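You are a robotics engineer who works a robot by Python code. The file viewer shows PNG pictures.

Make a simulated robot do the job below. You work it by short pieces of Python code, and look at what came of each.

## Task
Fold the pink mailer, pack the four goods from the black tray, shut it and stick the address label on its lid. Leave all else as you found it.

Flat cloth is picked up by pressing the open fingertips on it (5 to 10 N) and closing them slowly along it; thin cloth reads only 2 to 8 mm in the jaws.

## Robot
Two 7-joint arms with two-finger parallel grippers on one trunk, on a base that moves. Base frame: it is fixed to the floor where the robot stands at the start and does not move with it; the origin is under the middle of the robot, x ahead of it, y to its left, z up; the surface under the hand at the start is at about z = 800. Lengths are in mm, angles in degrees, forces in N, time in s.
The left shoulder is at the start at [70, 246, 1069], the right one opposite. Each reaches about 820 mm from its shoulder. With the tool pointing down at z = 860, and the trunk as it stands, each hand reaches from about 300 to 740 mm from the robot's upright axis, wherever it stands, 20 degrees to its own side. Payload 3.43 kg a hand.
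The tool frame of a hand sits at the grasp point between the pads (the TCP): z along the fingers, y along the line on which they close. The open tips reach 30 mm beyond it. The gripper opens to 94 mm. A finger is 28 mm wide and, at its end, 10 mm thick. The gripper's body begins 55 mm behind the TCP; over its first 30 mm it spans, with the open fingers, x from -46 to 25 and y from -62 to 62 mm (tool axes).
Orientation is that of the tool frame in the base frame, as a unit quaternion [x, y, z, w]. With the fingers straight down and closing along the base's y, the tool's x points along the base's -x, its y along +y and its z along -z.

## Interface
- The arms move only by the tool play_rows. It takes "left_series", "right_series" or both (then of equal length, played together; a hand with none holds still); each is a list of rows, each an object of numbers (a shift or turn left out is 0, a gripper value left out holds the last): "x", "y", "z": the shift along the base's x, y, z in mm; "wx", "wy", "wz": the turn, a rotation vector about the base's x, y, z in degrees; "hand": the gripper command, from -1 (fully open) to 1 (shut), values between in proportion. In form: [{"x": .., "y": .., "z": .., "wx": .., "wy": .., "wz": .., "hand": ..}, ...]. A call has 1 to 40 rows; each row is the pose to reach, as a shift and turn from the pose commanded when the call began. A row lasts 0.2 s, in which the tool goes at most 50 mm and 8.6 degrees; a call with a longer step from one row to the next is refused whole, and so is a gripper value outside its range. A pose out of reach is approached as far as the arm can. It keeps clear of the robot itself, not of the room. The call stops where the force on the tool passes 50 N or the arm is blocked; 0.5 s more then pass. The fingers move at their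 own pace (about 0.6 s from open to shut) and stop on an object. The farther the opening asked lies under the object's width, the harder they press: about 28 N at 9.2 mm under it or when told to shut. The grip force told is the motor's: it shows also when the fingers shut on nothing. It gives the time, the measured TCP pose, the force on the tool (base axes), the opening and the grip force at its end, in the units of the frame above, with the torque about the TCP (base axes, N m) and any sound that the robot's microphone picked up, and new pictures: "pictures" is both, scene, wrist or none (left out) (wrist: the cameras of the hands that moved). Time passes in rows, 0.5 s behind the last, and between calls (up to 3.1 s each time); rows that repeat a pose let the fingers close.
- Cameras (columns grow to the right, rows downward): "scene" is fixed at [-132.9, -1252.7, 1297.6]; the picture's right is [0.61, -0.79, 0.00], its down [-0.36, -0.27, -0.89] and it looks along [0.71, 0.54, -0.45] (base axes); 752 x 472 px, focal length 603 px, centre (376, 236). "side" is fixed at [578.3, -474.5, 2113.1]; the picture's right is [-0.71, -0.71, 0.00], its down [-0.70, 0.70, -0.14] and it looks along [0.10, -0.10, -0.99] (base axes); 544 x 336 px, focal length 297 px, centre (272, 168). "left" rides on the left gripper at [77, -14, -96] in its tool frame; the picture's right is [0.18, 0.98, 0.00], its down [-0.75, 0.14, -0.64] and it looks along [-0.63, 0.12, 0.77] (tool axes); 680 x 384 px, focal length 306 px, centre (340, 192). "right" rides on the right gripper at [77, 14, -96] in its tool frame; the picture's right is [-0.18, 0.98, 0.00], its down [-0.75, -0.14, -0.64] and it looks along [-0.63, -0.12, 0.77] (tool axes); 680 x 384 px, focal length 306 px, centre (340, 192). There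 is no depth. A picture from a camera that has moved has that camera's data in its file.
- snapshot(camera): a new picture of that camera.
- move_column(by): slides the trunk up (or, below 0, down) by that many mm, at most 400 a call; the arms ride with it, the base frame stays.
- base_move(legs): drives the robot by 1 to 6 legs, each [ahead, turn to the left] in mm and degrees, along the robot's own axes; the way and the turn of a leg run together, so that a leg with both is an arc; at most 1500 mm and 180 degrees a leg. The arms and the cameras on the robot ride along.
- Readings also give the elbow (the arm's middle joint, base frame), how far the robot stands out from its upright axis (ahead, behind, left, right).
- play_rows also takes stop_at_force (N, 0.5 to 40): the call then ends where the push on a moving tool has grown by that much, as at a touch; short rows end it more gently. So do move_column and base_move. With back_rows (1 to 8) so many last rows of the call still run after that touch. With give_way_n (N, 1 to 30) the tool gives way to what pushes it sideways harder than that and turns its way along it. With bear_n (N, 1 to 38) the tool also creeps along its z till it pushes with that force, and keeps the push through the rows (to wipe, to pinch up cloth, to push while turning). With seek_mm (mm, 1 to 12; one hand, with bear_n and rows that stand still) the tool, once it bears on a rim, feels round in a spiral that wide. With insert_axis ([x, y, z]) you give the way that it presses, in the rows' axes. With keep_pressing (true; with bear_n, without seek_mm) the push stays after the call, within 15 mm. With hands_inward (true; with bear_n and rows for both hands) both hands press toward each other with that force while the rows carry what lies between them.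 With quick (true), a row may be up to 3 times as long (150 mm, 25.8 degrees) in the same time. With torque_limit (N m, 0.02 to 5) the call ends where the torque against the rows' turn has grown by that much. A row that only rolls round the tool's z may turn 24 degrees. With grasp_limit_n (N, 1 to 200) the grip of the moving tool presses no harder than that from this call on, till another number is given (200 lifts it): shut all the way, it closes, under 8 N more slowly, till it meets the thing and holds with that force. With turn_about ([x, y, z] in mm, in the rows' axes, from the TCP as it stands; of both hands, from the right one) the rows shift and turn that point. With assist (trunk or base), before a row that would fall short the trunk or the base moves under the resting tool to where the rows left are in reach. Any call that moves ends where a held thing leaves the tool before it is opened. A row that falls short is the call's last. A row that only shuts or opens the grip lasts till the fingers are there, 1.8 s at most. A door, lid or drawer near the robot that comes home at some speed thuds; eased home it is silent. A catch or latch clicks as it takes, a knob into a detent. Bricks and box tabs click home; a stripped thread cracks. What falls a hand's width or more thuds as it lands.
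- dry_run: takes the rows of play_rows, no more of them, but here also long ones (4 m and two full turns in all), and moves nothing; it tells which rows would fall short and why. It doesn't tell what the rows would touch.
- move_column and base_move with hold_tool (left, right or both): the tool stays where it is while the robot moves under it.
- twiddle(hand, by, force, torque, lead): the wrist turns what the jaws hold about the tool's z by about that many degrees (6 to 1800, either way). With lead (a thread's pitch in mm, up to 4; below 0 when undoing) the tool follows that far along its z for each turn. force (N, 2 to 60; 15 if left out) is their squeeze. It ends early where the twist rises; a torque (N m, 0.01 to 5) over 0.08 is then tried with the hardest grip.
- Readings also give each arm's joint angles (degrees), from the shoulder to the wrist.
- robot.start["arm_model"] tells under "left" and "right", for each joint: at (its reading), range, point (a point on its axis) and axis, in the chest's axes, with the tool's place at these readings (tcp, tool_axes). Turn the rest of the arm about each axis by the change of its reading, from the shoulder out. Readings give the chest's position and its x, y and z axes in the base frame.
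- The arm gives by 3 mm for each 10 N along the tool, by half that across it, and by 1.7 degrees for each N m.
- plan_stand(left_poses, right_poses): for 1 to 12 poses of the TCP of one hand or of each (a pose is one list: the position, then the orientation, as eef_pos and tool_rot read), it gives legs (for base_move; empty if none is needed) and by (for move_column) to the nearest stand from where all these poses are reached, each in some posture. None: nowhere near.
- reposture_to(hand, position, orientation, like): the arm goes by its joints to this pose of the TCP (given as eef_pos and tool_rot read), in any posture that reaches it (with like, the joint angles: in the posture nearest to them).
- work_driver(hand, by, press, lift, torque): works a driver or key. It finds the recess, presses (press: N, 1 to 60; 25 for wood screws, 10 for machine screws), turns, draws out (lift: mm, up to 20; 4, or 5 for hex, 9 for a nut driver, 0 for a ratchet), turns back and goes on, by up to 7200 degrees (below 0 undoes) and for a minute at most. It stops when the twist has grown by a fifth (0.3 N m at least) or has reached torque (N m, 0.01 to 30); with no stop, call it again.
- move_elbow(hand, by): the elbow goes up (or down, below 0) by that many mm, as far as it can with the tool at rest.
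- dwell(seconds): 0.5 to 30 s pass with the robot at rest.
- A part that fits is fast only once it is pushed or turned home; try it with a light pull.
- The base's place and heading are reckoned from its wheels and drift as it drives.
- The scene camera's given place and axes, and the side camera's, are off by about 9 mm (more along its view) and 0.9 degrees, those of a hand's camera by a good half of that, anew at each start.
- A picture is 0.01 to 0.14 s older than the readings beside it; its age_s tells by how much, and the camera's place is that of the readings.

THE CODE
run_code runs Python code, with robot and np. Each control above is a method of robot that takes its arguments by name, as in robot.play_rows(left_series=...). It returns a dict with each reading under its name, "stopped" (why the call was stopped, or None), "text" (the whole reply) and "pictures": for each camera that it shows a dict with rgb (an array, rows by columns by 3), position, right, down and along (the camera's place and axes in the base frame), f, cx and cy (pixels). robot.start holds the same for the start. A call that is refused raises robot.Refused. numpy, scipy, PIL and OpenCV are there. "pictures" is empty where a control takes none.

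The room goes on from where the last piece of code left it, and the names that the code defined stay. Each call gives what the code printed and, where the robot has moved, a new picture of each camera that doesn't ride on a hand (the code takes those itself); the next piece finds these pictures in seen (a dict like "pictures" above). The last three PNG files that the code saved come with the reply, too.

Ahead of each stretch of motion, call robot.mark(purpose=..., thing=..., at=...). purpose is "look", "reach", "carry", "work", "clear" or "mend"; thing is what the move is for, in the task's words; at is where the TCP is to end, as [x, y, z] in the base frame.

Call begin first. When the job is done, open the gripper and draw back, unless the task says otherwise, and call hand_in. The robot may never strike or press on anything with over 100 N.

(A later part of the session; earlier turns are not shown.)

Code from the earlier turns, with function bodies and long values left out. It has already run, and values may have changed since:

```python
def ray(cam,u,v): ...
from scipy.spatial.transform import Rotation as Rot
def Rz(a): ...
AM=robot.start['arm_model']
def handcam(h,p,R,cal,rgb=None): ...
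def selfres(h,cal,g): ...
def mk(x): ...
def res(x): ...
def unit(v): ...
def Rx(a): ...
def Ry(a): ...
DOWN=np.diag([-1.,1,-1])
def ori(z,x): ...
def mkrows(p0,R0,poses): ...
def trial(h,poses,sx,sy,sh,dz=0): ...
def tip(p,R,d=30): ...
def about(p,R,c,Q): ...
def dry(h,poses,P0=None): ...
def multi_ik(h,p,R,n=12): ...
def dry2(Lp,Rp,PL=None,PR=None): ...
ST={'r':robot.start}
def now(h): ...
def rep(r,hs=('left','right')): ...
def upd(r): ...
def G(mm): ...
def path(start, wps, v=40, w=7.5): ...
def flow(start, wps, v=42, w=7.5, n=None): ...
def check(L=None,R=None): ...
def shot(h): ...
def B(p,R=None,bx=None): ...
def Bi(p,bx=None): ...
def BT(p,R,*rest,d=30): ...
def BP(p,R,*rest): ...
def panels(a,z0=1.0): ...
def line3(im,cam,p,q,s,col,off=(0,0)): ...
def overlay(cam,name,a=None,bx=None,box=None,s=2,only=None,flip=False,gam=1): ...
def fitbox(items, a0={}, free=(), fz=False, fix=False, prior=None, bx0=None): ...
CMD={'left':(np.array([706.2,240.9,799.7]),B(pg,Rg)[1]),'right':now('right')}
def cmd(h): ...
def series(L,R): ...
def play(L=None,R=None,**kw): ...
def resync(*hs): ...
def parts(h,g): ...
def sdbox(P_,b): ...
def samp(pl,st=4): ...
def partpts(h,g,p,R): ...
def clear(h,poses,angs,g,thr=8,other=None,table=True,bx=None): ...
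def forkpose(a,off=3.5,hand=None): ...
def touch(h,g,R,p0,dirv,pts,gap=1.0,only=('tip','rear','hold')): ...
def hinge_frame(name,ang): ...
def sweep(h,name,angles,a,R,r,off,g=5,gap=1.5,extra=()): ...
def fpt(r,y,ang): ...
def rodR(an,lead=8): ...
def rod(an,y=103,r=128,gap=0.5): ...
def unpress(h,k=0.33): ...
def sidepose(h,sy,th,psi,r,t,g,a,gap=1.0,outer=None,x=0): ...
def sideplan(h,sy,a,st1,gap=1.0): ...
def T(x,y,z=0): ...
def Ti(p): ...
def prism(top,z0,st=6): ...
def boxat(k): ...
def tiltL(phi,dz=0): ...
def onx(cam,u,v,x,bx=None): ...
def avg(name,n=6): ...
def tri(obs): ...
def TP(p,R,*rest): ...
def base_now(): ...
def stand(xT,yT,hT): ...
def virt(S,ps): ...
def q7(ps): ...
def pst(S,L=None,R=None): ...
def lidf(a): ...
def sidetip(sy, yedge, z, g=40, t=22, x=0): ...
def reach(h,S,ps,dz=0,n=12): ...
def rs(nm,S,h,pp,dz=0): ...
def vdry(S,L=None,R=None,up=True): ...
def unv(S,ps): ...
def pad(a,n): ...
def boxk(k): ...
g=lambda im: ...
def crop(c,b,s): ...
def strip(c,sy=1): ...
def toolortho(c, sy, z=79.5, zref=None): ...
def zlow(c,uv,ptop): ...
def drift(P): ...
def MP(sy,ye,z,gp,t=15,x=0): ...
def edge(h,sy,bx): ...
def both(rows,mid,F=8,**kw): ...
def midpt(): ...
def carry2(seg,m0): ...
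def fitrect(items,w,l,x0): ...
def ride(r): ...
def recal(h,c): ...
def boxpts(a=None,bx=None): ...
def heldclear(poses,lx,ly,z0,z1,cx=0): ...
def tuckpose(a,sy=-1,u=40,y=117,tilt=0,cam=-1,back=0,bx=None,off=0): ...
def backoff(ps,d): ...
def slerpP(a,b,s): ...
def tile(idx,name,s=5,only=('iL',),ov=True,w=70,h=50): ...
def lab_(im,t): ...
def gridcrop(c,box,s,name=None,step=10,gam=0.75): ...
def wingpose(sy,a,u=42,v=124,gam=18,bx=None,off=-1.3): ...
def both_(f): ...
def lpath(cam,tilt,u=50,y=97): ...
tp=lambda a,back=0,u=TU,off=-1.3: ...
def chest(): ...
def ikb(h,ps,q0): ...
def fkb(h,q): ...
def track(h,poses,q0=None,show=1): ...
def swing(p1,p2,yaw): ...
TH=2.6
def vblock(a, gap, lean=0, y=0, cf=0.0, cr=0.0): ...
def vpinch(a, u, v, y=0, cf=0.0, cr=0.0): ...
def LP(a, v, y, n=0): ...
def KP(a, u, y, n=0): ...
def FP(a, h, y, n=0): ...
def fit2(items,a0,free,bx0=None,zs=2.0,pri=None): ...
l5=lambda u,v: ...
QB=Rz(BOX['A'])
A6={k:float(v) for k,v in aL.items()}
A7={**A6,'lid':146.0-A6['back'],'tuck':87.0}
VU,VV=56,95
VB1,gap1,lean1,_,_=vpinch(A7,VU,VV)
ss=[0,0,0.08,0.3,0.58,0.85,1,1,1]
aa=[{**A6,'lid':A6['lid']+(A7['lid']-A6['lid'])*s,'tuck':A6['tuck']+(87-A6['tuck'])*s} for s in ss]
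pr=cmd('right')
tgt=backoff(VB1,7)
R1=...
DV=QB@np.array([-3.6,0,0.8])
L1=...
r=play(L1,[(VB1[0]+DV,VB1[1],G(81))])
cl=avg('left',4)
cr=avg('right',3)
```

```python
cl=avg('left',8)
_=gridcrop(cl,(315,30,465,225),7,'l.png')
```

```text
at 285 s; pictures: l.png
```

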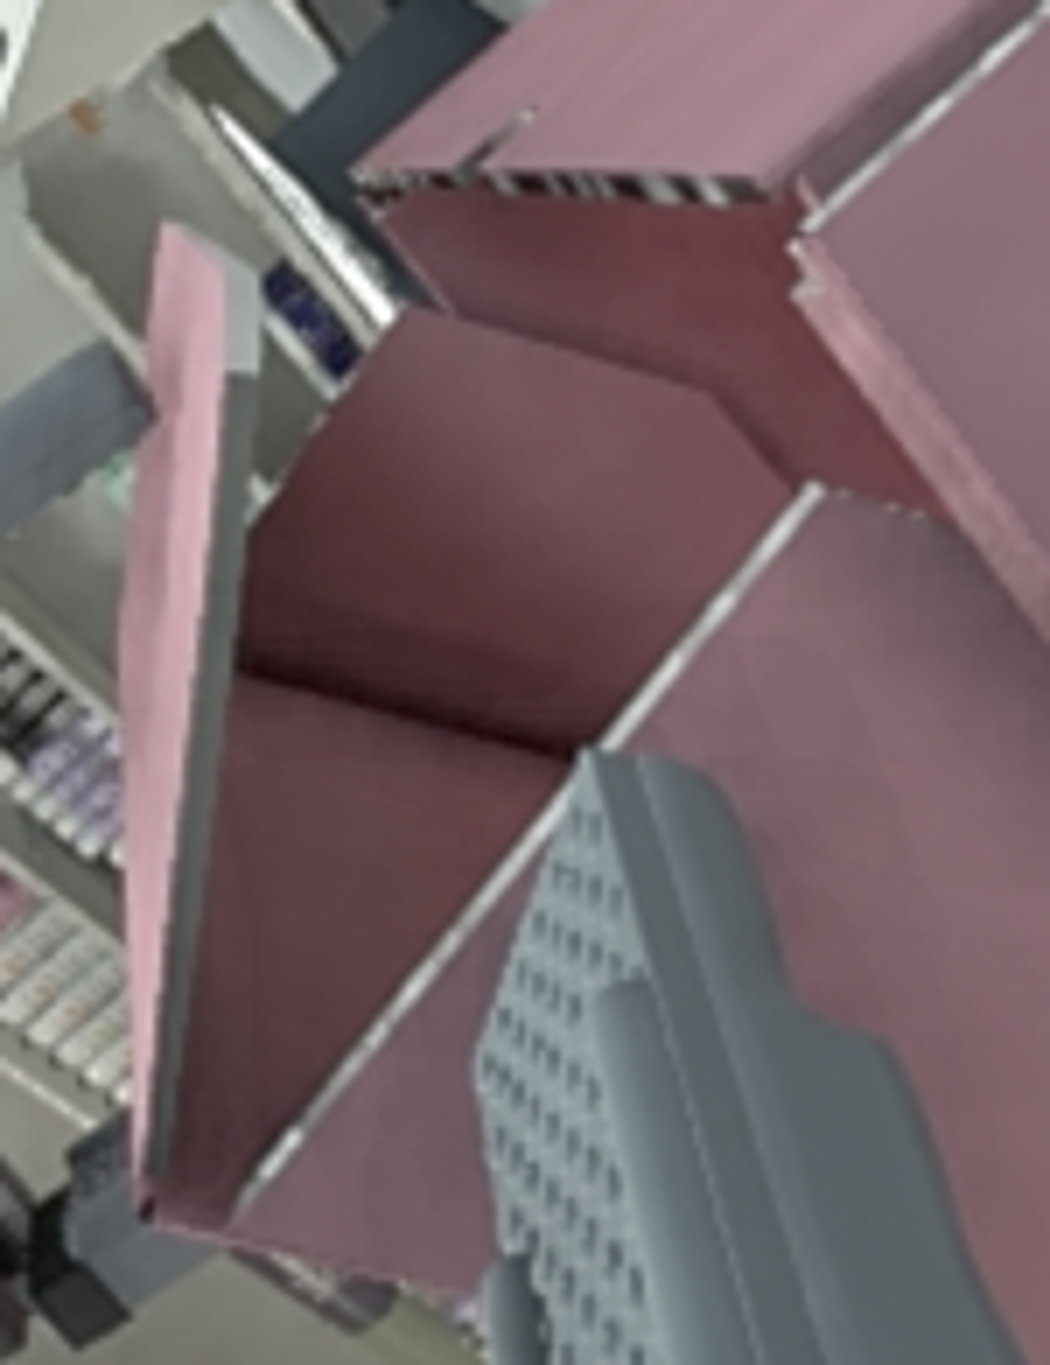

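```python
l7=lambda u,v:(315+u/7,30+v/7)
itL=[(cl,(-80,128,79),l7(815,235)),(cl,(80,128,79),(1163/2,544/2)),(cl,lambda a:FP(a,76.5,-121,2.6),l7(355,178)),(cl,lambda a:FP(a,76.5,121,2.6),l7(765,183)),
 (cl,lambda a:KP(a,0,110,1.3),l7(150,1205)),(cl,lambda a:KP(a,67,104,1.3),l7(240,373),2),(cl,lambda a:KP(a,73,-90,1.3),l7(175,225)),(cl,lambda a:LP(a,148,115.3,0),l7(243,1203)),
 (cl,lambda a:LP(a,125,115.3,-69),l7(818,487)),(cl,lambda a:LP(a,125,-114,-69),l7(405,308)),(cl,lambda a:((-80,128,0),(80,128,0)),(1272/2,0)),(cl,lambda a:((-80,128,0),(80,128,0)),(1360/2,205/2))]
itL=[(c,(lambda a,f=f:tuple(np.array(x,float) for x in f(a))) if callable(f) and isinstance(f(A7),tuple) else f,*r_) for c,f,*r_ in itL]
bx8,A8=fit2(itL,A7,['lid','tuck','back','front'],pri=dict(back=1.5,front=1.5))
print('t',A8['back']+A8['lid'],'tip',KP(A8,73,0,2.6),'wall inner top',FP(A8,76.5,0,0))
# direct readings in the side plane
def sidept(c,uv,y,bx):
    o=Bi(c['position'],bx=bx); d=Rz(-bx['A'])@ray(c,*uv); return o+d*(y-o[1])/d[1]
for nm,uv,y in (('flap corner',l7(240,373),104),('flap hinge',l7(150,1205),110),('wall top out',l7(765,183),121),('wall top in',l7(770,205),119),('tip far',l7(165,222),-90),('wall far in',l7(362,196),-119)):
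    print(nm,np.round(sidept(cl,uv,y,bx8),1))
pr=cr['tool']; 
for sgn in (-1,1): print('pad edge',np.round(Bi(pr[0]+pr[1]@np.array([0,sgn*81.7/2,30]),bx=bx8),1))
```

```text
box d [ 7.5  4.9 -1.1] dA 0.86 {'lid': 59.0, 'tuck': 81.1, 'back': 89.4, 'front': 88.9}
[[-1.2, 0.6], [0.8, -0.6], [0.7, -0.2], [0.2, -0.2], [-0.4, -1.8], [0.8, -2.0], [-0.2, -0.6], [0.3, 5.3], [-0.2, 0.7], [0.1, 0.2], [0.1], [-0.1]]
t 148.37066274219205 tip [-101.6    0.   106.5] wall inner top [-80.5   0.   77.5]
flap corner [-96.2 104.  111.2]
flap hinge [-52.1 110.  161.8]
wall top out [-83.1 121.   77.6]
wall top in [-81.4 119.   77.7]
tip far [-101.4  -90.   106.7]
wall far in [ -80.8 -119.    79.3]
pad edge [ -9.9  -5.7 134.8]
pad edge [-90.9  -4.8 124.2]
at 285 s; pictures: none, as the robot has not moved
```

```python
BOX=dict(O=B((-3.9,0,0),bx=dict(O=np.r_[bx8['O'][:2],800.],A=bx8['A'])),A=bx8['A']); QB=Rz(BOX['A'])
A8={k:float(v) for k,v in A8.items()}
def uvfit(a,pr,gap):
    H,ev,en=lidf(a); th=np.radians(a['tuck']); d=ev*np.cos(th)+en*np.sin(th); n=en*np.cos(th)-ev*np.sin(th)
    f=Bi(pr[0]+pr[1]@np.array([0,gap/2,30])); r_=Bi(pr[0]+pr[1]@np.array([0,-gap/2,30]))
    return (f-H-ev*155)@d,(r_-H)@ev,-(f-H-ev*155)@n,-(r_-H)@en,(f[1]+r_[1])/2
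u_,v_,nf,nr,y_=uvfit(A8,cr['tool'],81.7); print(u_,v_,nf,nr,y_)
def vp(a): return vpinch(a,u_,v_,y_,nf-TH,nr-TH)
ref=vp(A8); print(ref[1],ref[2],Bi(ref[0][0]))
c0=cmd('right'); offp=c0[0]-ref[0][0]; offR=c0[1]@ref[0][1].T; print(offp,np.degrees(Rot.from_matrix(offR).as_rotvec()))
def vcmd(a,dg=-1.2):
    ps,gap,lean,f,tp_=vp(a); return (ps[0]+offp,offR@ps[1]),gap+dg
seq=[{**A8,'tuck':81.1+(104.5-81.1)*s,'lid':A8['lid']-0.8*s} for s in (0.2,0.4,0.6,0.8,1.0)]
vs=[vcmd(a) for a in seq]; print([round(v[1],1) for v in vs])
R1=[vs[0][0]+(G(81),)]+[vs[min(k+1,4)][0]+(G(vs[k][1]),) for k in range(5)]
if check(None,R1):
    robot.mark(purpose='work',thing='pink mailer: tuck flap behind the front wall',at=[float(x) for x in R1[-1][0]])
    r=play(None,R1)
    print(QB.T@np.array(r['right_force']))
    cl=avg('left',6); cr=avg('right',3)
    _=gridcrop(cl,(315,30,465,225),7,'l.png'); overlay(cr,'r.png',seq[-1],s=2,gam=0.8,only=('lid','tuck','front'))
```

```text
50.897427918861275 101.77647723934423 2.308422430026145 1.5850505129056056 -5.216819856904616
81.69509412178336 -7.454633770022881 [-50.4  -5.2 158.2]
[-2.   0.9  0.8] [ 0.  -0.2 -0.9]
[np.float64(77.8), np.float64(74.9), np.float64(72.0), np.float64(68.9), np.float64(65.7)]
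dry 0 6 every row is in reach
right miss [1.7 1.5 0.4] [ 0.1  0.2 -0. ]
t 287.0 stopped: None
  right p [640.2, -180.7, 954.4] F [0.0, -0.3, 2.7] M [0.0, 0.08, 0.01] gap 66.1 0.7 q [111.6, 8.0, 64.1, 89.7, -64.0, -78.4, 18.2]
  * right joints allow a turn about the tool's z of: [180.0, -200.0]
[-0.  -0.3  2.7]
at 287 s; pictures: scene, side, l.png, r.png
```

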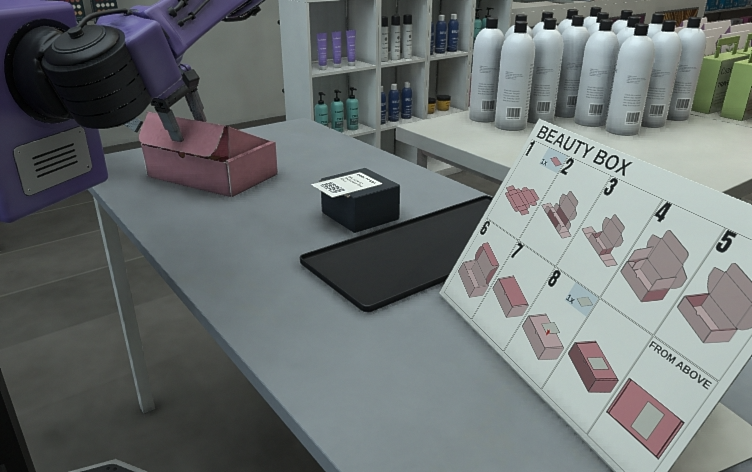

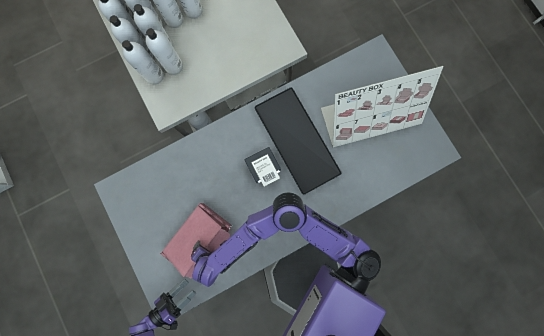

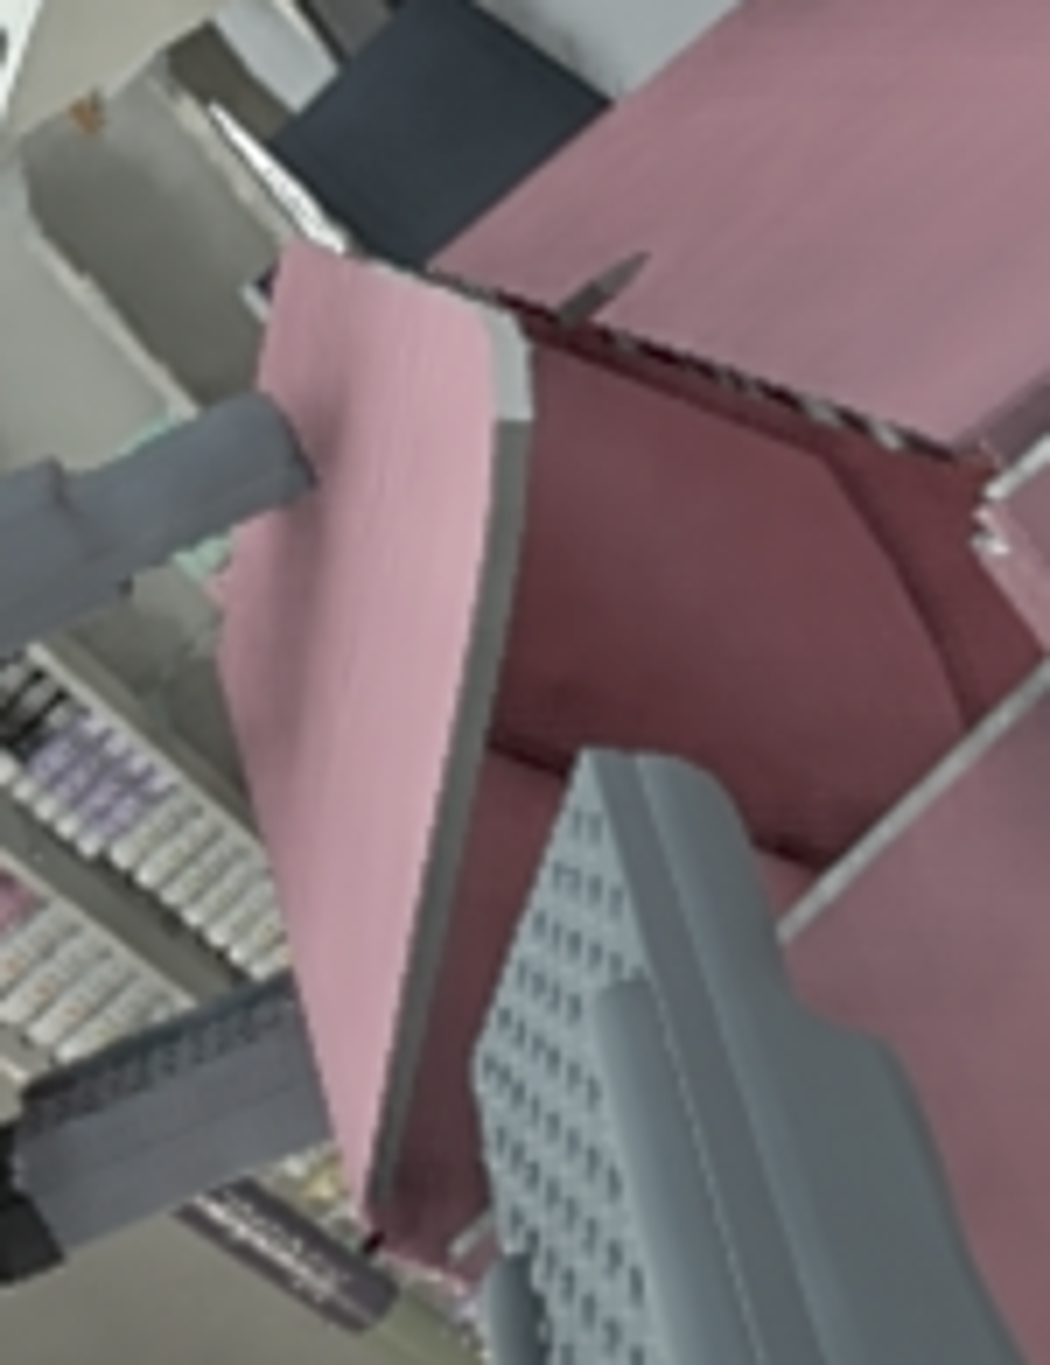

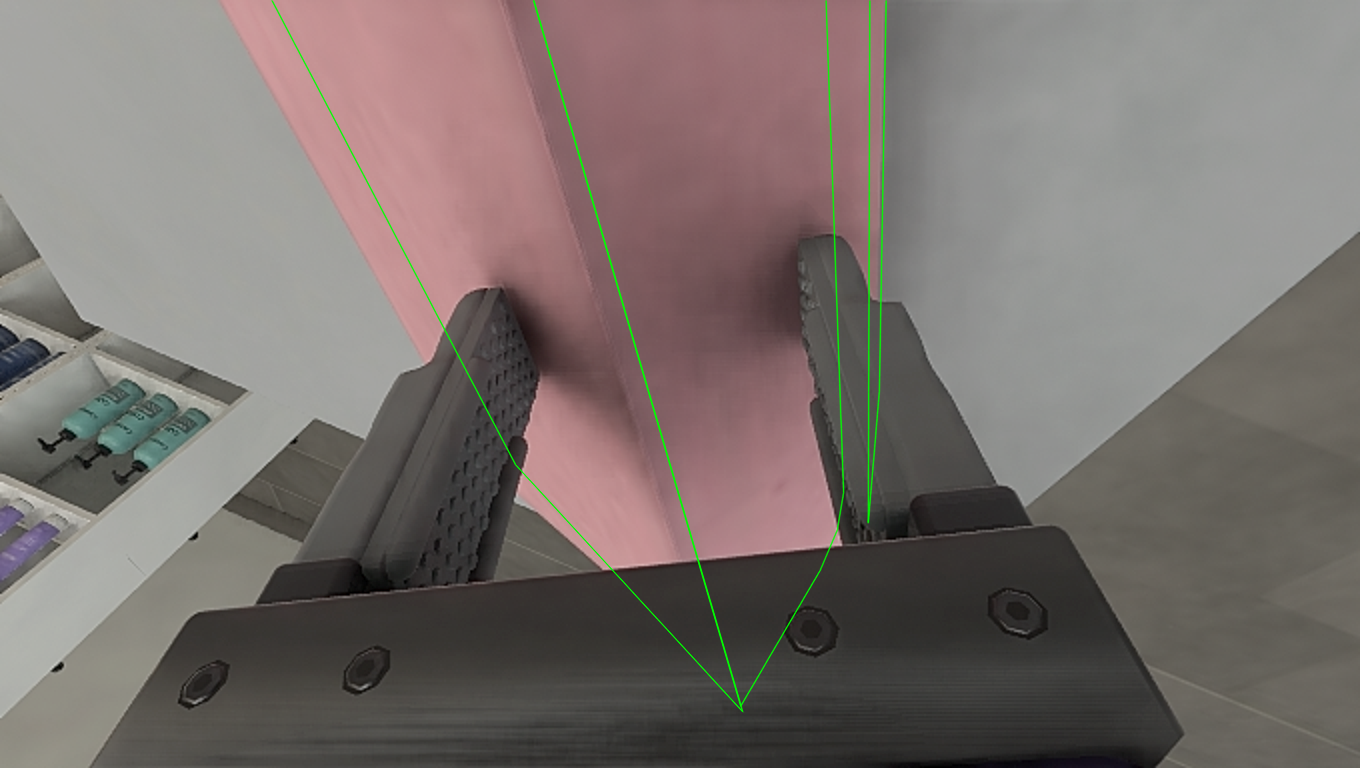

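```python
cl=avg('left',6); cs=avg('scene',6)
overlay(cl,'l.png',None,s=2,gam=0.7)
itL=[(cl,(-80,128,79),l7(997,505)),(cl,lambda a:FP(a,76.5,-121,2.6),l7(428,265)),(cl,lambda a:FP(a,76.5,121,2.6),l7(952,447)),
 (cl,lambda a:KP(a,0,110,1.3),l7(376,1238)),(cl,lambda a:KP(a,67,104,1.3),l7(514,421),2),(cl,lambda a:KP(a,73,-90,1.3),l7(298,240)),(cl,lambda a:(LP(a,148,115.3,0),LP(a,125,115.3,-69)),l7(1040,672)),(cl,lambda a:LP(a,125,-114,-69),l7(530,340),6)]
bx9,A9=fit2(itL,A8,['lid','tuck','back','front'],pri=dict(back=0.5,front=0.5),bx0=bx8,zs=1)
overlay(cl,'l.png',A9,bx=bx9,s=2,gam=0.7,only=('lid','tuck','front','wL','wR','sL'))
print('t',A9['back']+A9['lid'],'tip',KP(A9,73,0,2.6),bx9)
_=gridcrop(cs,(110,85,290,215),7,'s.png')
```

```text
box d [20.9 -3.1 -0.2] dA -0.95 {'lid': 63.6, 'tuck': 78.4, 'back': 89.3, 'front': 89.0}
[[-0.0, 0.3], [0.4, -0.0], [0.1, -0.3], [-1.4, -0.9], [0.6, 1.2], [-0.4, 0.1], [-0.8], [-0.8, 1.0]]
t 152.8732143537895 tip [-105.7    0.    94.4] {'O': array([ 710.6, -171.5,  798.7]), 'A': np.float64(6.760882159905794)}
at 287 s; pictures: l.png, s.png
```

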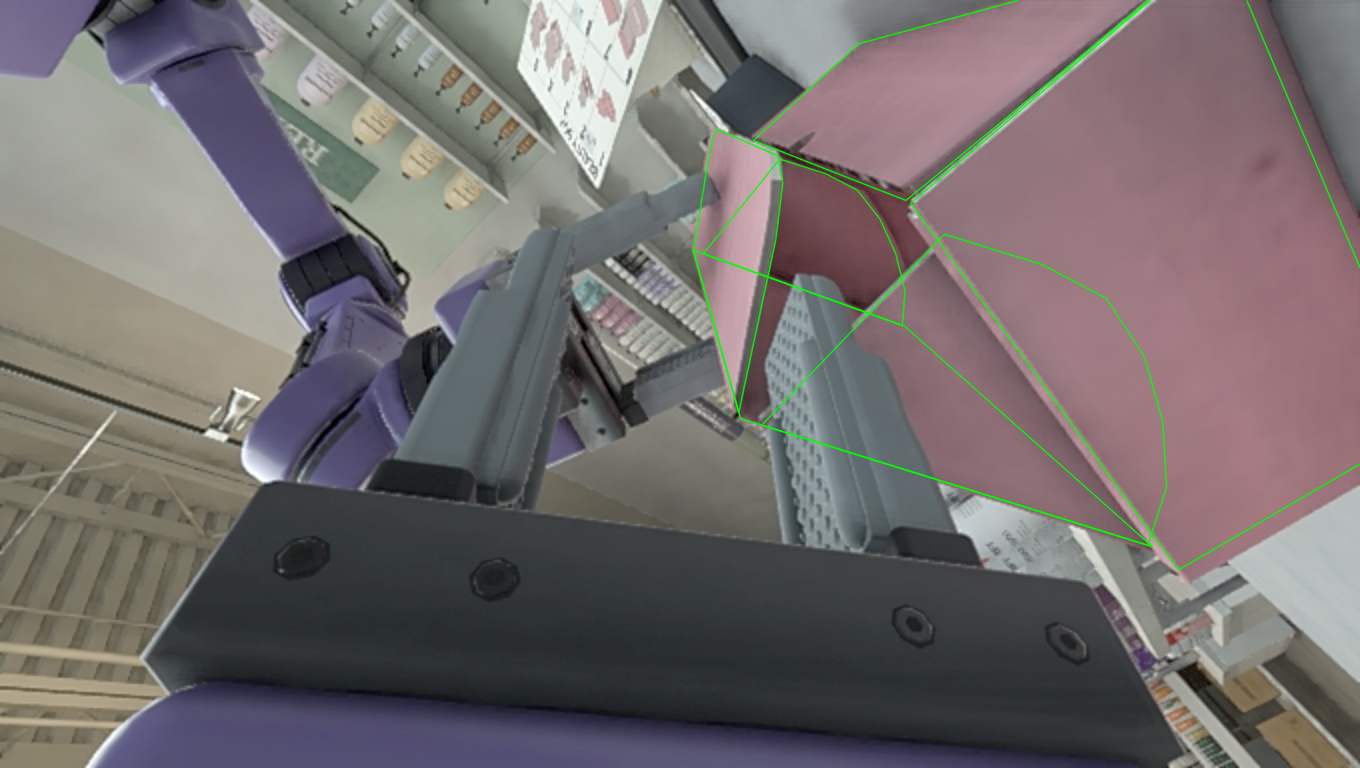

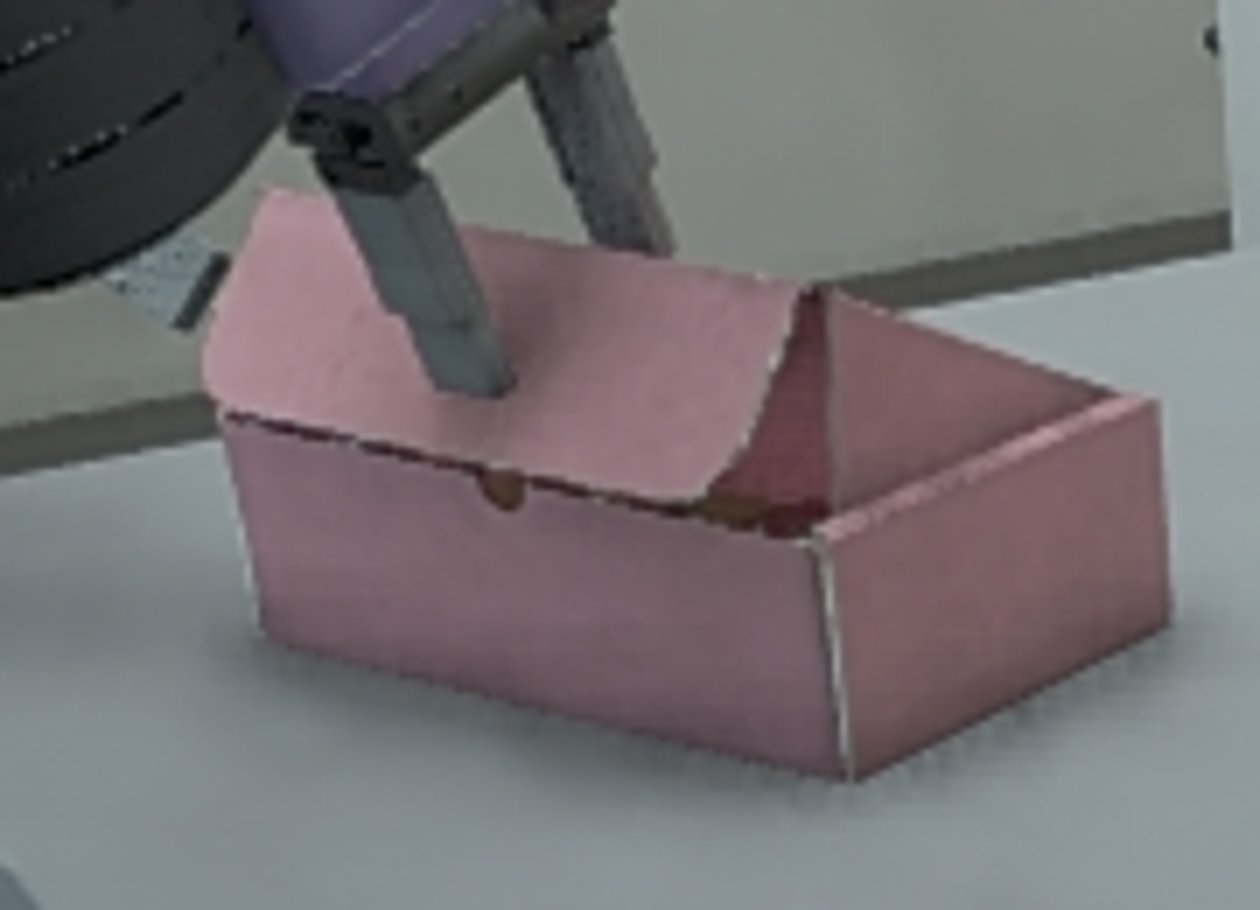

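```python
BOX=dict(O=B((-2.3,0,0),bx=dict(O=np.r_[bx9['O'][:2],800.],A=bx9['A'])),A=bx9['A']); QB=Rz(BOX['A'])
A9={k:float(v) for k,v in A9.items()}
print('right',Bi(now('right')[0]),Bi(cr['tool'][0]),uvfit(A9,cr['tool'],66.1))
hinge=np.array([B((82.6,y,z)) for y in np.arange(-60,60,1.5) for z in (60,65,70,75,79.5)])
rp=partpts('right',80,*now('right'))
def stoppose(yaw,ty,lean,y=-2,ztip=66,gap=1.0):
    R=QB@Ry(-lean)@Rx(-ty)@Rz(yaw)@DOWN
    p=B((135,y-(79-ztip)*np.tan(np.radians(ty)),ztip))-R[:,2]*30
    return touch('left',5,R,p,QB@np.array([-1.,0,0]),hinge,gap),R
q0=np.array(ST['r']['left_joint angles']); lo,hi=np.array(AM['left']['range']).T; o,C=chest(); shL=o+C@np.array([69.9,246.1,0])
for yaw,ty,lean in [(-45,30,15),(-45,40,20),(-30,40,20),(-60,35,15),(-20,45,15),(-90,25,14)]:
    ps=stoppose(yaw,ty,lean); 
    seqp=flow(cmd('left'),[(B((10,175,150)),slerpP(cmd('left'),ps,0.4)[1]),(B((105,110,135)),slerpP(cmd('left'),ps,0.85)[1]),(ps[0]+QB@np.array([14,10,10]),ps[1]),ps])
    qq=track('left',seqp,show=0); m=min(np.minimum(q-lo,hi-q).min() for q in qq[3:])
    print((yaw,ty,lean),np.round(Bi(ps[0])),'wr',round(np.linalg.norm(ps[0]-ps[1][:,2]*190-shL)),'q',np.round(qq[-1]).astype(int),'marg',round(m),'err',round(np.linalg.norm(fkb('left',qq[-1])[0]-ps[0]),1),len(seqp))
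    clear('left',[ps],{**A9,'lid':A9['lid']-3},5,thr=22,other=rp)
```

```text
right [-68.7  -0.9 154.4] [-68.7  -3.1 152.8] (np.float64(48.294053269462296), np.float64(121.33306017290143), np.float64(3.3818139774485494), np.float64(0.15243952067338074), np.float64(-3.1170220170261387))
(-45, 30, 15) [100.   5.  91.] wr 612 q [  99  -18  -16   36 -141   66   95] marg 5 err 0.0 12
left clear: {('tip+', 'back'): (14.1, 0), ('rear+', 'back'): (12.5, 0), ('tip-', 'back'): (3.9, 0), ('rear-', 'back'): (6.9, 0), ('tip+', 'lid'): (14.0, 0), ('rear+', 'lid'): (12.5, 0), ('tip-', 'lid'): (4.0, 0), ('rear-', 'lid'): (5.5, 0), ('body', 'lid'): (20.6, 0), ('cam', 'lid'): (-6.4, 0), ('brk', 'lid'): (16.9, 0), ('cam', 'wL'): (-1.6, 0), ('brk', 'wL'): (17.0, 0)}
(-45, 40, 20) [100.   6.  88.] wr 608 q [  98  -17  -18   39 -124   67   78] marg 6 err 0.1 11
left clear: {('tip+', 'back'): (15.3, 0), ('rear+', 'back'): (12.3, 0), ('tip-', 'back'): (3.8, 0), ('rear-', 'back'): (2.1, 0), ('cam', 'eBL'): (8.8, 0), ('tip+', 'lid'): (15.2, 0), ('rear+', 'lid'): (12.2, 0), ('tip-', 'lid'): (3.7, 0), ('rear-', 'lid'): (1.6, 0), ('body', 'lid'): (9.3, 0), ('cam', 'lid'): (-13.9, 0), ('brk', 'lid'): (4.5, 0), ('cam', 'wL'): (-15.9, 0), ('brk', 'wL'): (4.7, 0), ('cam', 'sL'): (4.7, 0), ('cam', 'pL'): (2.6, 0), ('cam', 'iL'): (3.3, 0)}
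(-30, 40, 20) [100.   6.  88.] wr 608 q [  98  -18  -21   39 -121   68   93] marg 5 err 0.1 11
left clear: {('tip+', 'back'): (11.8, 0), ('rear+', 'back'): (9.8, 0), ('tip-', 'back'): (3.7, 0), ('rear-', 'back'): (5.2, 0), ('tip+', 'lid'): (11.9, 0), ('rear+', 'lid'): (9.7, 0), ('tip-', 'lid'): (3.7, 0), ('rear-', 'lid'): (4.9, 0), ('body', 'lid'): (21.2, 0), ('cam', 'lid'): (-13.8, 0), ('brk', 'lid'): (-5.4, 0), ('cam', 'wL'): (-7.7, 0), ('brk', 'wL'): (-4.8, 0), ('cam', 'sL'): (21.3, 0), ('cam', 'pL'): (16.4, 0), ('cam', 'iL'): (16.4, 0)}
(-60, 35, 15) [99.  6. 90.] wr 614 q [  97  -19  -25   34 -128   71   73] marg 4 err 0.1 11
left clear: {('tip+', 'back'): (16.3, 0), ('rear+', 'back'): (14.2, 0), ('tip-', 'back'): (3.6, 0), ('rear-', 'back'): (3.0, 0), ('tip+', 'lid'): (16.3, 0), ('rear+', 'lid'): (14.2, 0), ('tip-', 'lid'): (3.8, 0), ('rear-', 'lid'): (1.7, 0), ('body', 'lid'): (9.1, 0), ('cam', 'lid'): (-5.5, 0), ('cam', 'wL'): (-5.6, 0), ('cam', 'sL'): (18.4, 0), ('cam', 'pL'): (18.4, 0), ('cam', 'iL'): (19.2, 0)}
(-20, 45, 15) [100.   6.  86.] wr 623 q [  85  -19  -53   23 -100   85  106] marg 4 err 0.1 11
left clear: {('tip+', 'back'): (9.2, 0), ('rear+', 'back'): (7.9, 0), ('hold+', 'back'): (22.0, 0), ('tip-', 'back'): (3.6, 0), ('rear-', 'back'): (6.3, 0), ('body', 'back'): (13.7, 0), ('tip+', 'lid'): (9.0, 0), ('rear+', 'lid'): (7.8, 0), ('hold+', 'lid'): (21.8, 0), ('tip-', 'lid'): (3.6, 0), ('rear-', 'lid'): (6.3, 0), ('body', 'lid'): (13.7, 0), ('cam', 'lid'): (-16.2, 0), ('brk', 'lid'): (-2.7, 0), ('cam', 'wL'): (-4.2, 0), ('brk', 'wL'): (-3.1, 0)}
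(-90, 25, 14) [93.  5. 92.] wr 607 q [  83  -18  -75    8 -104   83   60] marg 5 err 11.0 14
left clear: {('tip+', 'back'): (18.2, 0), ('rear+', 'back'): (16.4, 0), ('tip-', 'back'): (3.7, 0), ('rear-', 'back'): (4.0, 0), ('tip+', 'lid'): (18.2, 0), ('rear+', 'lid'): (16.4, 0), ('tip-', 'lid'): (3.7, 0), ('rear-', 'lid'): (1.5, 0), ('body', 'lid'): (5.9, 0)}
at 287 s; pictures: none, as the robot has not moved
```

```python
def anchor(xa,ya,za,gp=36,tl=17):
    t=np.radians(tl); z=np.array([0,-np.cos(t),-np.sin(t)]); up=np.array([0,-np.sin(t),np.cos(t)])
    return B(np.array([xa,ya,za])-30*z-up*gp/2,ori(z,np.array([-1.,0,0])))+(G(gp),)
CMD['left']=((now('left')[0]+cl['tool'][0]+cmd('left')[0])/3,cmd('left')[1])
for xa,tl in ((-10,17),(-25,17),(-25,22)):
    La=flow(cmd('left'),[anchor(xa-8,140,104,tl=tl),anchor(xa,124,88,tl=tl)],v=25)+[anchor(xa,123,76,tl=tl)]
    print(xa,tl,len(La)); check(La,None); qq=track('left',La,show=0); print(np.round(qq[-1]))
    clear('left',La[:-1],A9,36,thr=10,other=rp)
def vfront(a,u,gap,lean,y,nf=3.4):
    f=KP(a,u,y,nf); R=Ry(lean)@Rz(90)@DOWN; e=Ry(lean)@np.array([1.,0,0]); c=f+e*gap/2
    H,ev,en=lidf(a); r_=f+e*gap
    return B(c-R[:,2]*30,R)+(G(gap),),(round((r_-H)@ev,1),round(-(r_-H)@en-1.0,1),np.round(f[[0,2]],1))
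for t,th,ln in ((152,66,-14),(149,66,-14),(151,85,-14),(149,104,-15),(153,104,-17),(157,104,-19)):
    print(t,th,vfront({**A9,'lid':t-A9['back'],'tuck':th},56,90,ln,70)[1])
```

```text
-10 17 12
dry 12 0 every row is in reach
[  89.    2.  -24.   42. -134.  124.   91.]
left clear: {('tip-', 'wL'): (7.0, 10), ('tip+', 'sL'): (9.0, 10), ('tip-', 'sL'): (9.1, 10), ('tip-', 'pL'): (9.0, 10)}
-25 17 12
dry 12 0 every row is in reach
[  92.    1.  -23.   50. -135.  124.   86.]
left clear: {('tip-', 'wL'): (6.9, 10), ('tip+', 'sL'): (9.0, 10), ('tip-', 'sL'): (9.1, 10), ('tip-', 'pL'): (9.0, 10)}
-25 22 12
dry 12 0 every row is in reach
[  96.   -1.  -25.   54. -134.  119.   88.]
left clear: {('tip-', 'wL'): (6.1, 10), ('tip-', 'sL'): (9.1, 10), ('tip-', 'pL'): (9.0, 10)}
152 66 (np.float64(114.0), np.float64(9.4), array([-103.2,  120. ]))
149 66 (np.float64(117.2), np.float64(12.9), array([-100.8,  129.5]))
151 85 (np.float64(97.4), np.float64(4.9), array([-89.8, 109.6]))
149 104 (np.float64(82.2), np.float64(8.6), array([-72.6, 106.3]))
153 104 (np.float64(80.0), np.float64(6.4), array([-74.1,  95.6]))
157 104 (np.float64(77.9), np.float64(4.1), array([-74.9,  84.8]))
at 287 s; pictures: scene, side
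```

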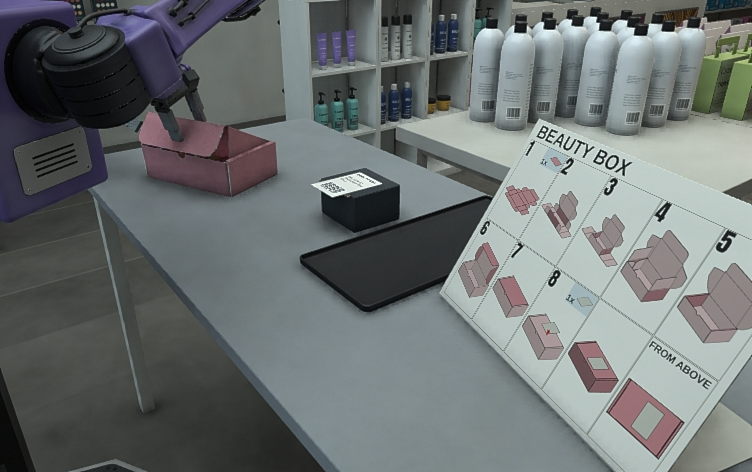

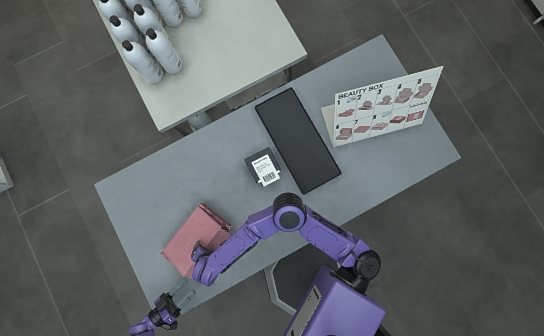

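```python
XA=-18
La=flow(cmd('left'),[anchor(XA-8,142,106),anchor(XA,125,89)],v=25)
robot.mark(purpose='reach',thing='pink mailer: left wall, to hold the box still',at=[float(x) for x in anchor(XA,122.5,81)[0]])
r=play(La,None)
cl=avg('left',6)
overlay(cl,'l.png',A9,s=2,gam=0.7,only=('lid','tuck','front','wL','sL','pL'))
p,R=cl['tool']; up=R[:,1]*np.sign(R[2,1]); print('edge',Bi(p+30*R[:,2]+up*18),'by reading',Bi(now('left')[0]+30*R[:,2]+up*18),Bi(cl['position']))
print(np.degrees(Rot.from_matrix(R@La[-1][1].T).as_rotvec()))
```

```text
left miss [-2.2  0.4  0.2] [-0.1  0.  -0.2]
t 289.8 stopped: None
  left p [669.6, -15.6, 880.8] F [1.0, -0.1, 0.2] M [0.01, -0.01, 0.0] gap 35.5 0.2 q [93.6, 3.4, -19.3, 48.5, -138.4, 122.3, 89.2]
  * left joints allow a turn about the tool's z of: [270.0, -100.0]
edge [-19.6 124.5  87.8] by reading [-20.2 125.7  89.2] [-97.  246.6 120.3]
[ 0.  -0.  -0.2]
at 290 s; pictures: scene, side, l.png
```

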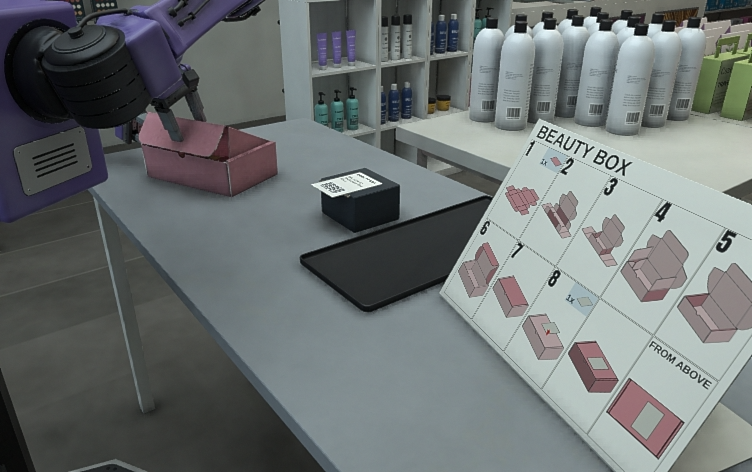

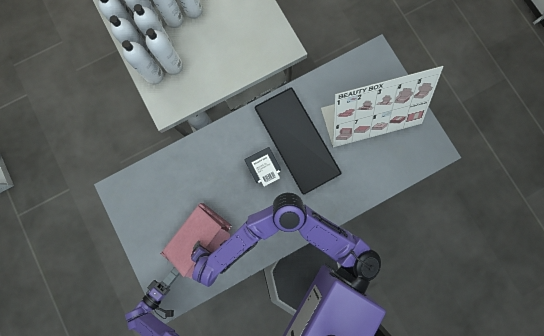

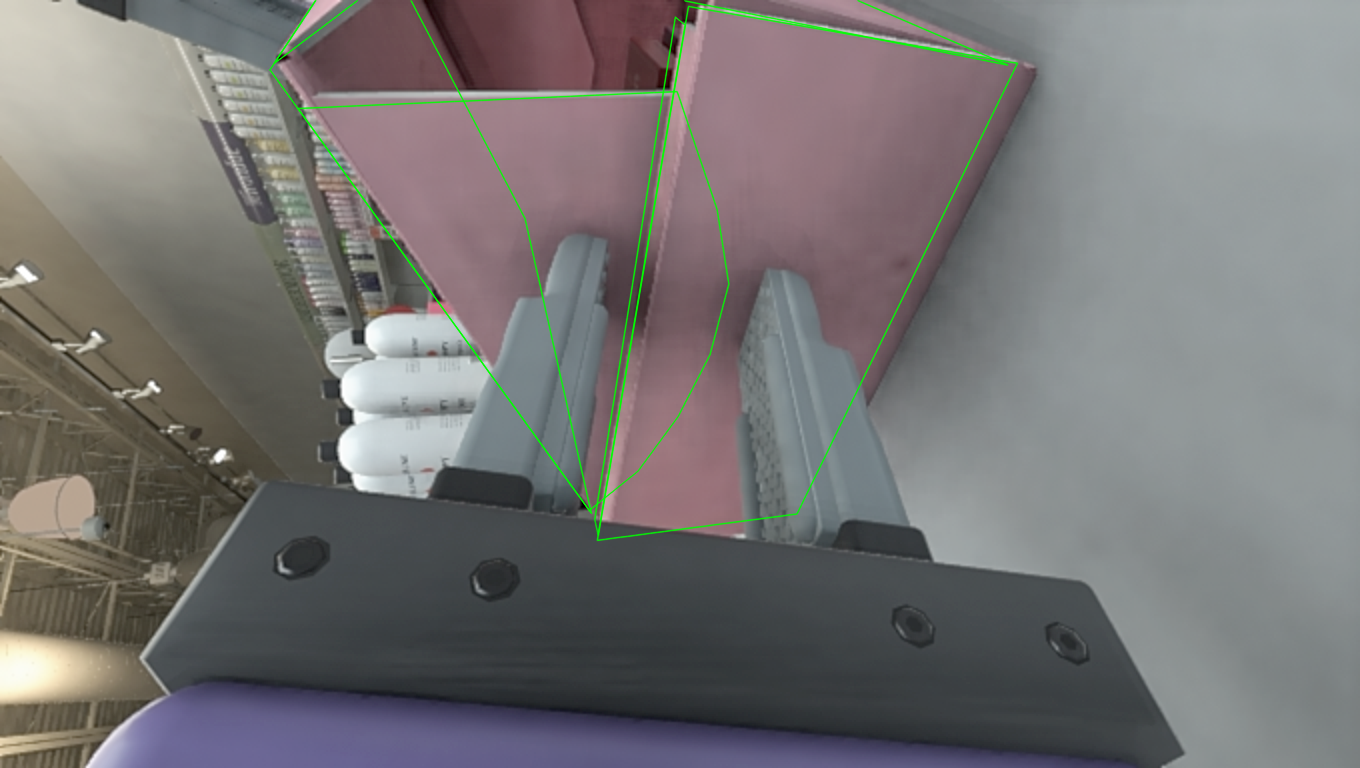

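```python
_=gridcrop(cl,(280,0,530,150),5,'l.png')
l5b=lambda u,v:(280+u/5,v/5)
A_=lambda *p: (lambda a: tuple(np.array(x,float) for x in p))
it=[(cl,(-80,128,79),(711/2,7/2)),(cl,(-80,126.5,0),(1037/2,68/2)),(cl,lambda a:KP(a,0,110,1.3),(283/2,59/2)),(cl,lambda a:LP(a,148,115.3,0),(320/2,96/2),2),
    (cl,A_((-80,127,0.5),(80,127,0.5)),(871/2,402/2)),(cl,A_((-80,128,79),(80,128,79)),(651/2,300/2)),(cl,A_((-80,128,79),(80,128,79)),(614/2,520/2)),(cl,lambda a:(LP(a,148,115.3,0),LP(a,125,115.3,-69)),(665/2,92/2)),
    (cl,lambda a:(LP(a,0,116.6,1.5),LP(a,150,116.6,1.5)),(487/2,362/2))]
bxa,Aa=fit2(it,A9,['lid'],zs=4)
print('edge in fitted frame',Bi(p+30*R[:,2]+up*18,bx=bxa))
```

```text
box d [ 0.2  0.8 -3.2] dA 0.41 {'lid': 63.4}
[[-0.1, 0.4], [0.1, -2.1], [0.7, -0.9], [-3.3, 7.4], [-1.7], [2.3], [0.1], [-0.3], [1.7]]
edge in fitted frame [-18.9 123.9  91. ]
at 290 s; pictures: l.png
```

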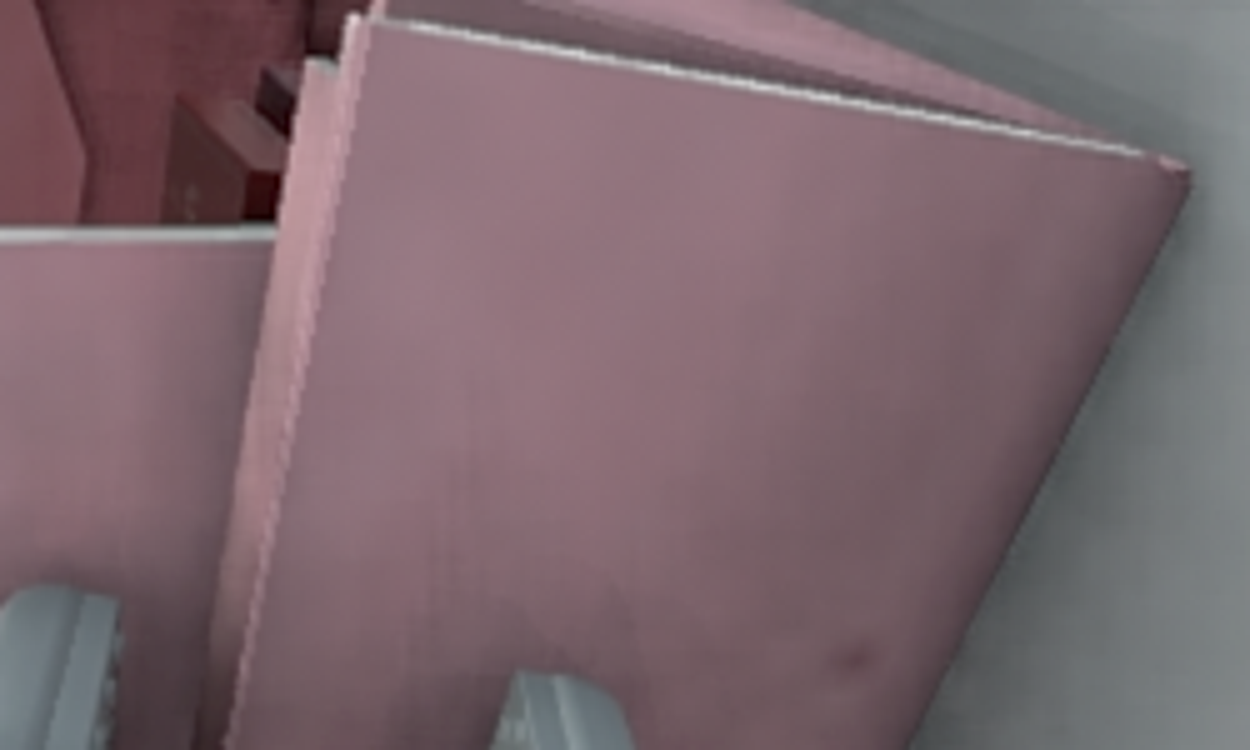

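```python
XA=-45; YP=70
La=[anchor(-26,124.5,88),anchor(-38,123.8,86),anchor(XA,123.4,83.5),anchor(XA,123.4,81),anchor(XA,123.2,78.5),anchor(XA,122.9,76),anchor(XA,122.7,74.2)]
CMD['right']=((now('right')[0]+cr['tool'][0]+cmd('right')[0])/3,cmd('right')[1])
aS={**A9,'lid':150-A9['back'],'tuck':62}
tgt=vfront(aS,54,90,-14,YP,nf=9)[0]
pr=cmd('right')
Rr=[pr+(G(90),)]+flow(pr,[(pr[0]+QB@np.array([-6,8,16]),slerpP(pr,tgt,0.4)[1],G(90)),(tgt[0]+QB@np.array([0,-25,2]),tgt[1],G(90)),tgt],v=18)
print(len(Rr),Bi(tgt[0]))
clear('right',Rr[2:],aS,90,thr=9,other=partpts('left',36,*La[-1][:2])); clear('right',Rr[-4:],aS,90,thr=40,other=partpts('left',36,*La[-1][:2]),table=False)
if check(La,Rr):
    robot.mark(purpose='mend',thing='pink mailer: hold it still, reach for the tuck flap',at=[float(x) for x in Rr[-1][0]])
    r=play(La,Rr)
    cl=avg('left',6); cr=avg('right',3)
    overlay(cl,'l.png',A9,bx=bxa,s=2,gam=0.7,only=('lid','tuck','front','sL')); overlay(cr,'r.png',aS,s=2,gam=0.8,only=('lid','tuck','front'))
    print(QB.T@np.array(r['left_force']))
```

```text
8 [-68.5  70.  175.5]
right clear: {('tip+', 'tuck'): (6.5, 0)}
right clear: {('tip-', 'lid'): (19.1, 3), ('rear-', 'lid'): (39.0, 3), ('tip+', 'tuck'): (9.0, 3), ('rear+', 'tuck'): (36.8, 3), ('tip-', 'tuck'): (34.9, 0), ('tip-', 'wL'): (35.6, 3)}
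dry 7 8 every row is in reach
left miss [-0.9  0.4  4.7] [-1.  -0.3  0. ]
right miss [-0.  -1.9 -0.4] [ 0.1 -0.1  0. ]
t 292.7 stopped: None
  left p [644.3, -21.1, 870.5] F [-0.5, 2.2, 12.8] M [-0.43, -0.04, 0.02] gap 37.1 5.2 q [96.5, 2.9, -18.4, 58.1, -138.9, 121.3, 83.1]
  right p [632.1, -112.2, 975.1] F [-0.2, -0.3, -0.1] M [0.04, 0.02, 0.03] gap 90.0 0.1 q [108.4, -5.2, 68.5, 70.3, -53.3, -86.0, 13.7]
  * left joints allow a turn about the tool's z of: [270.0, -110.0]
  * right joints allow a turn about the tool's z of: [160.0, -200.0]
[-0.2  2.2 12.8]
at 293 s; pictures: scene, side, l.png, r.png
```

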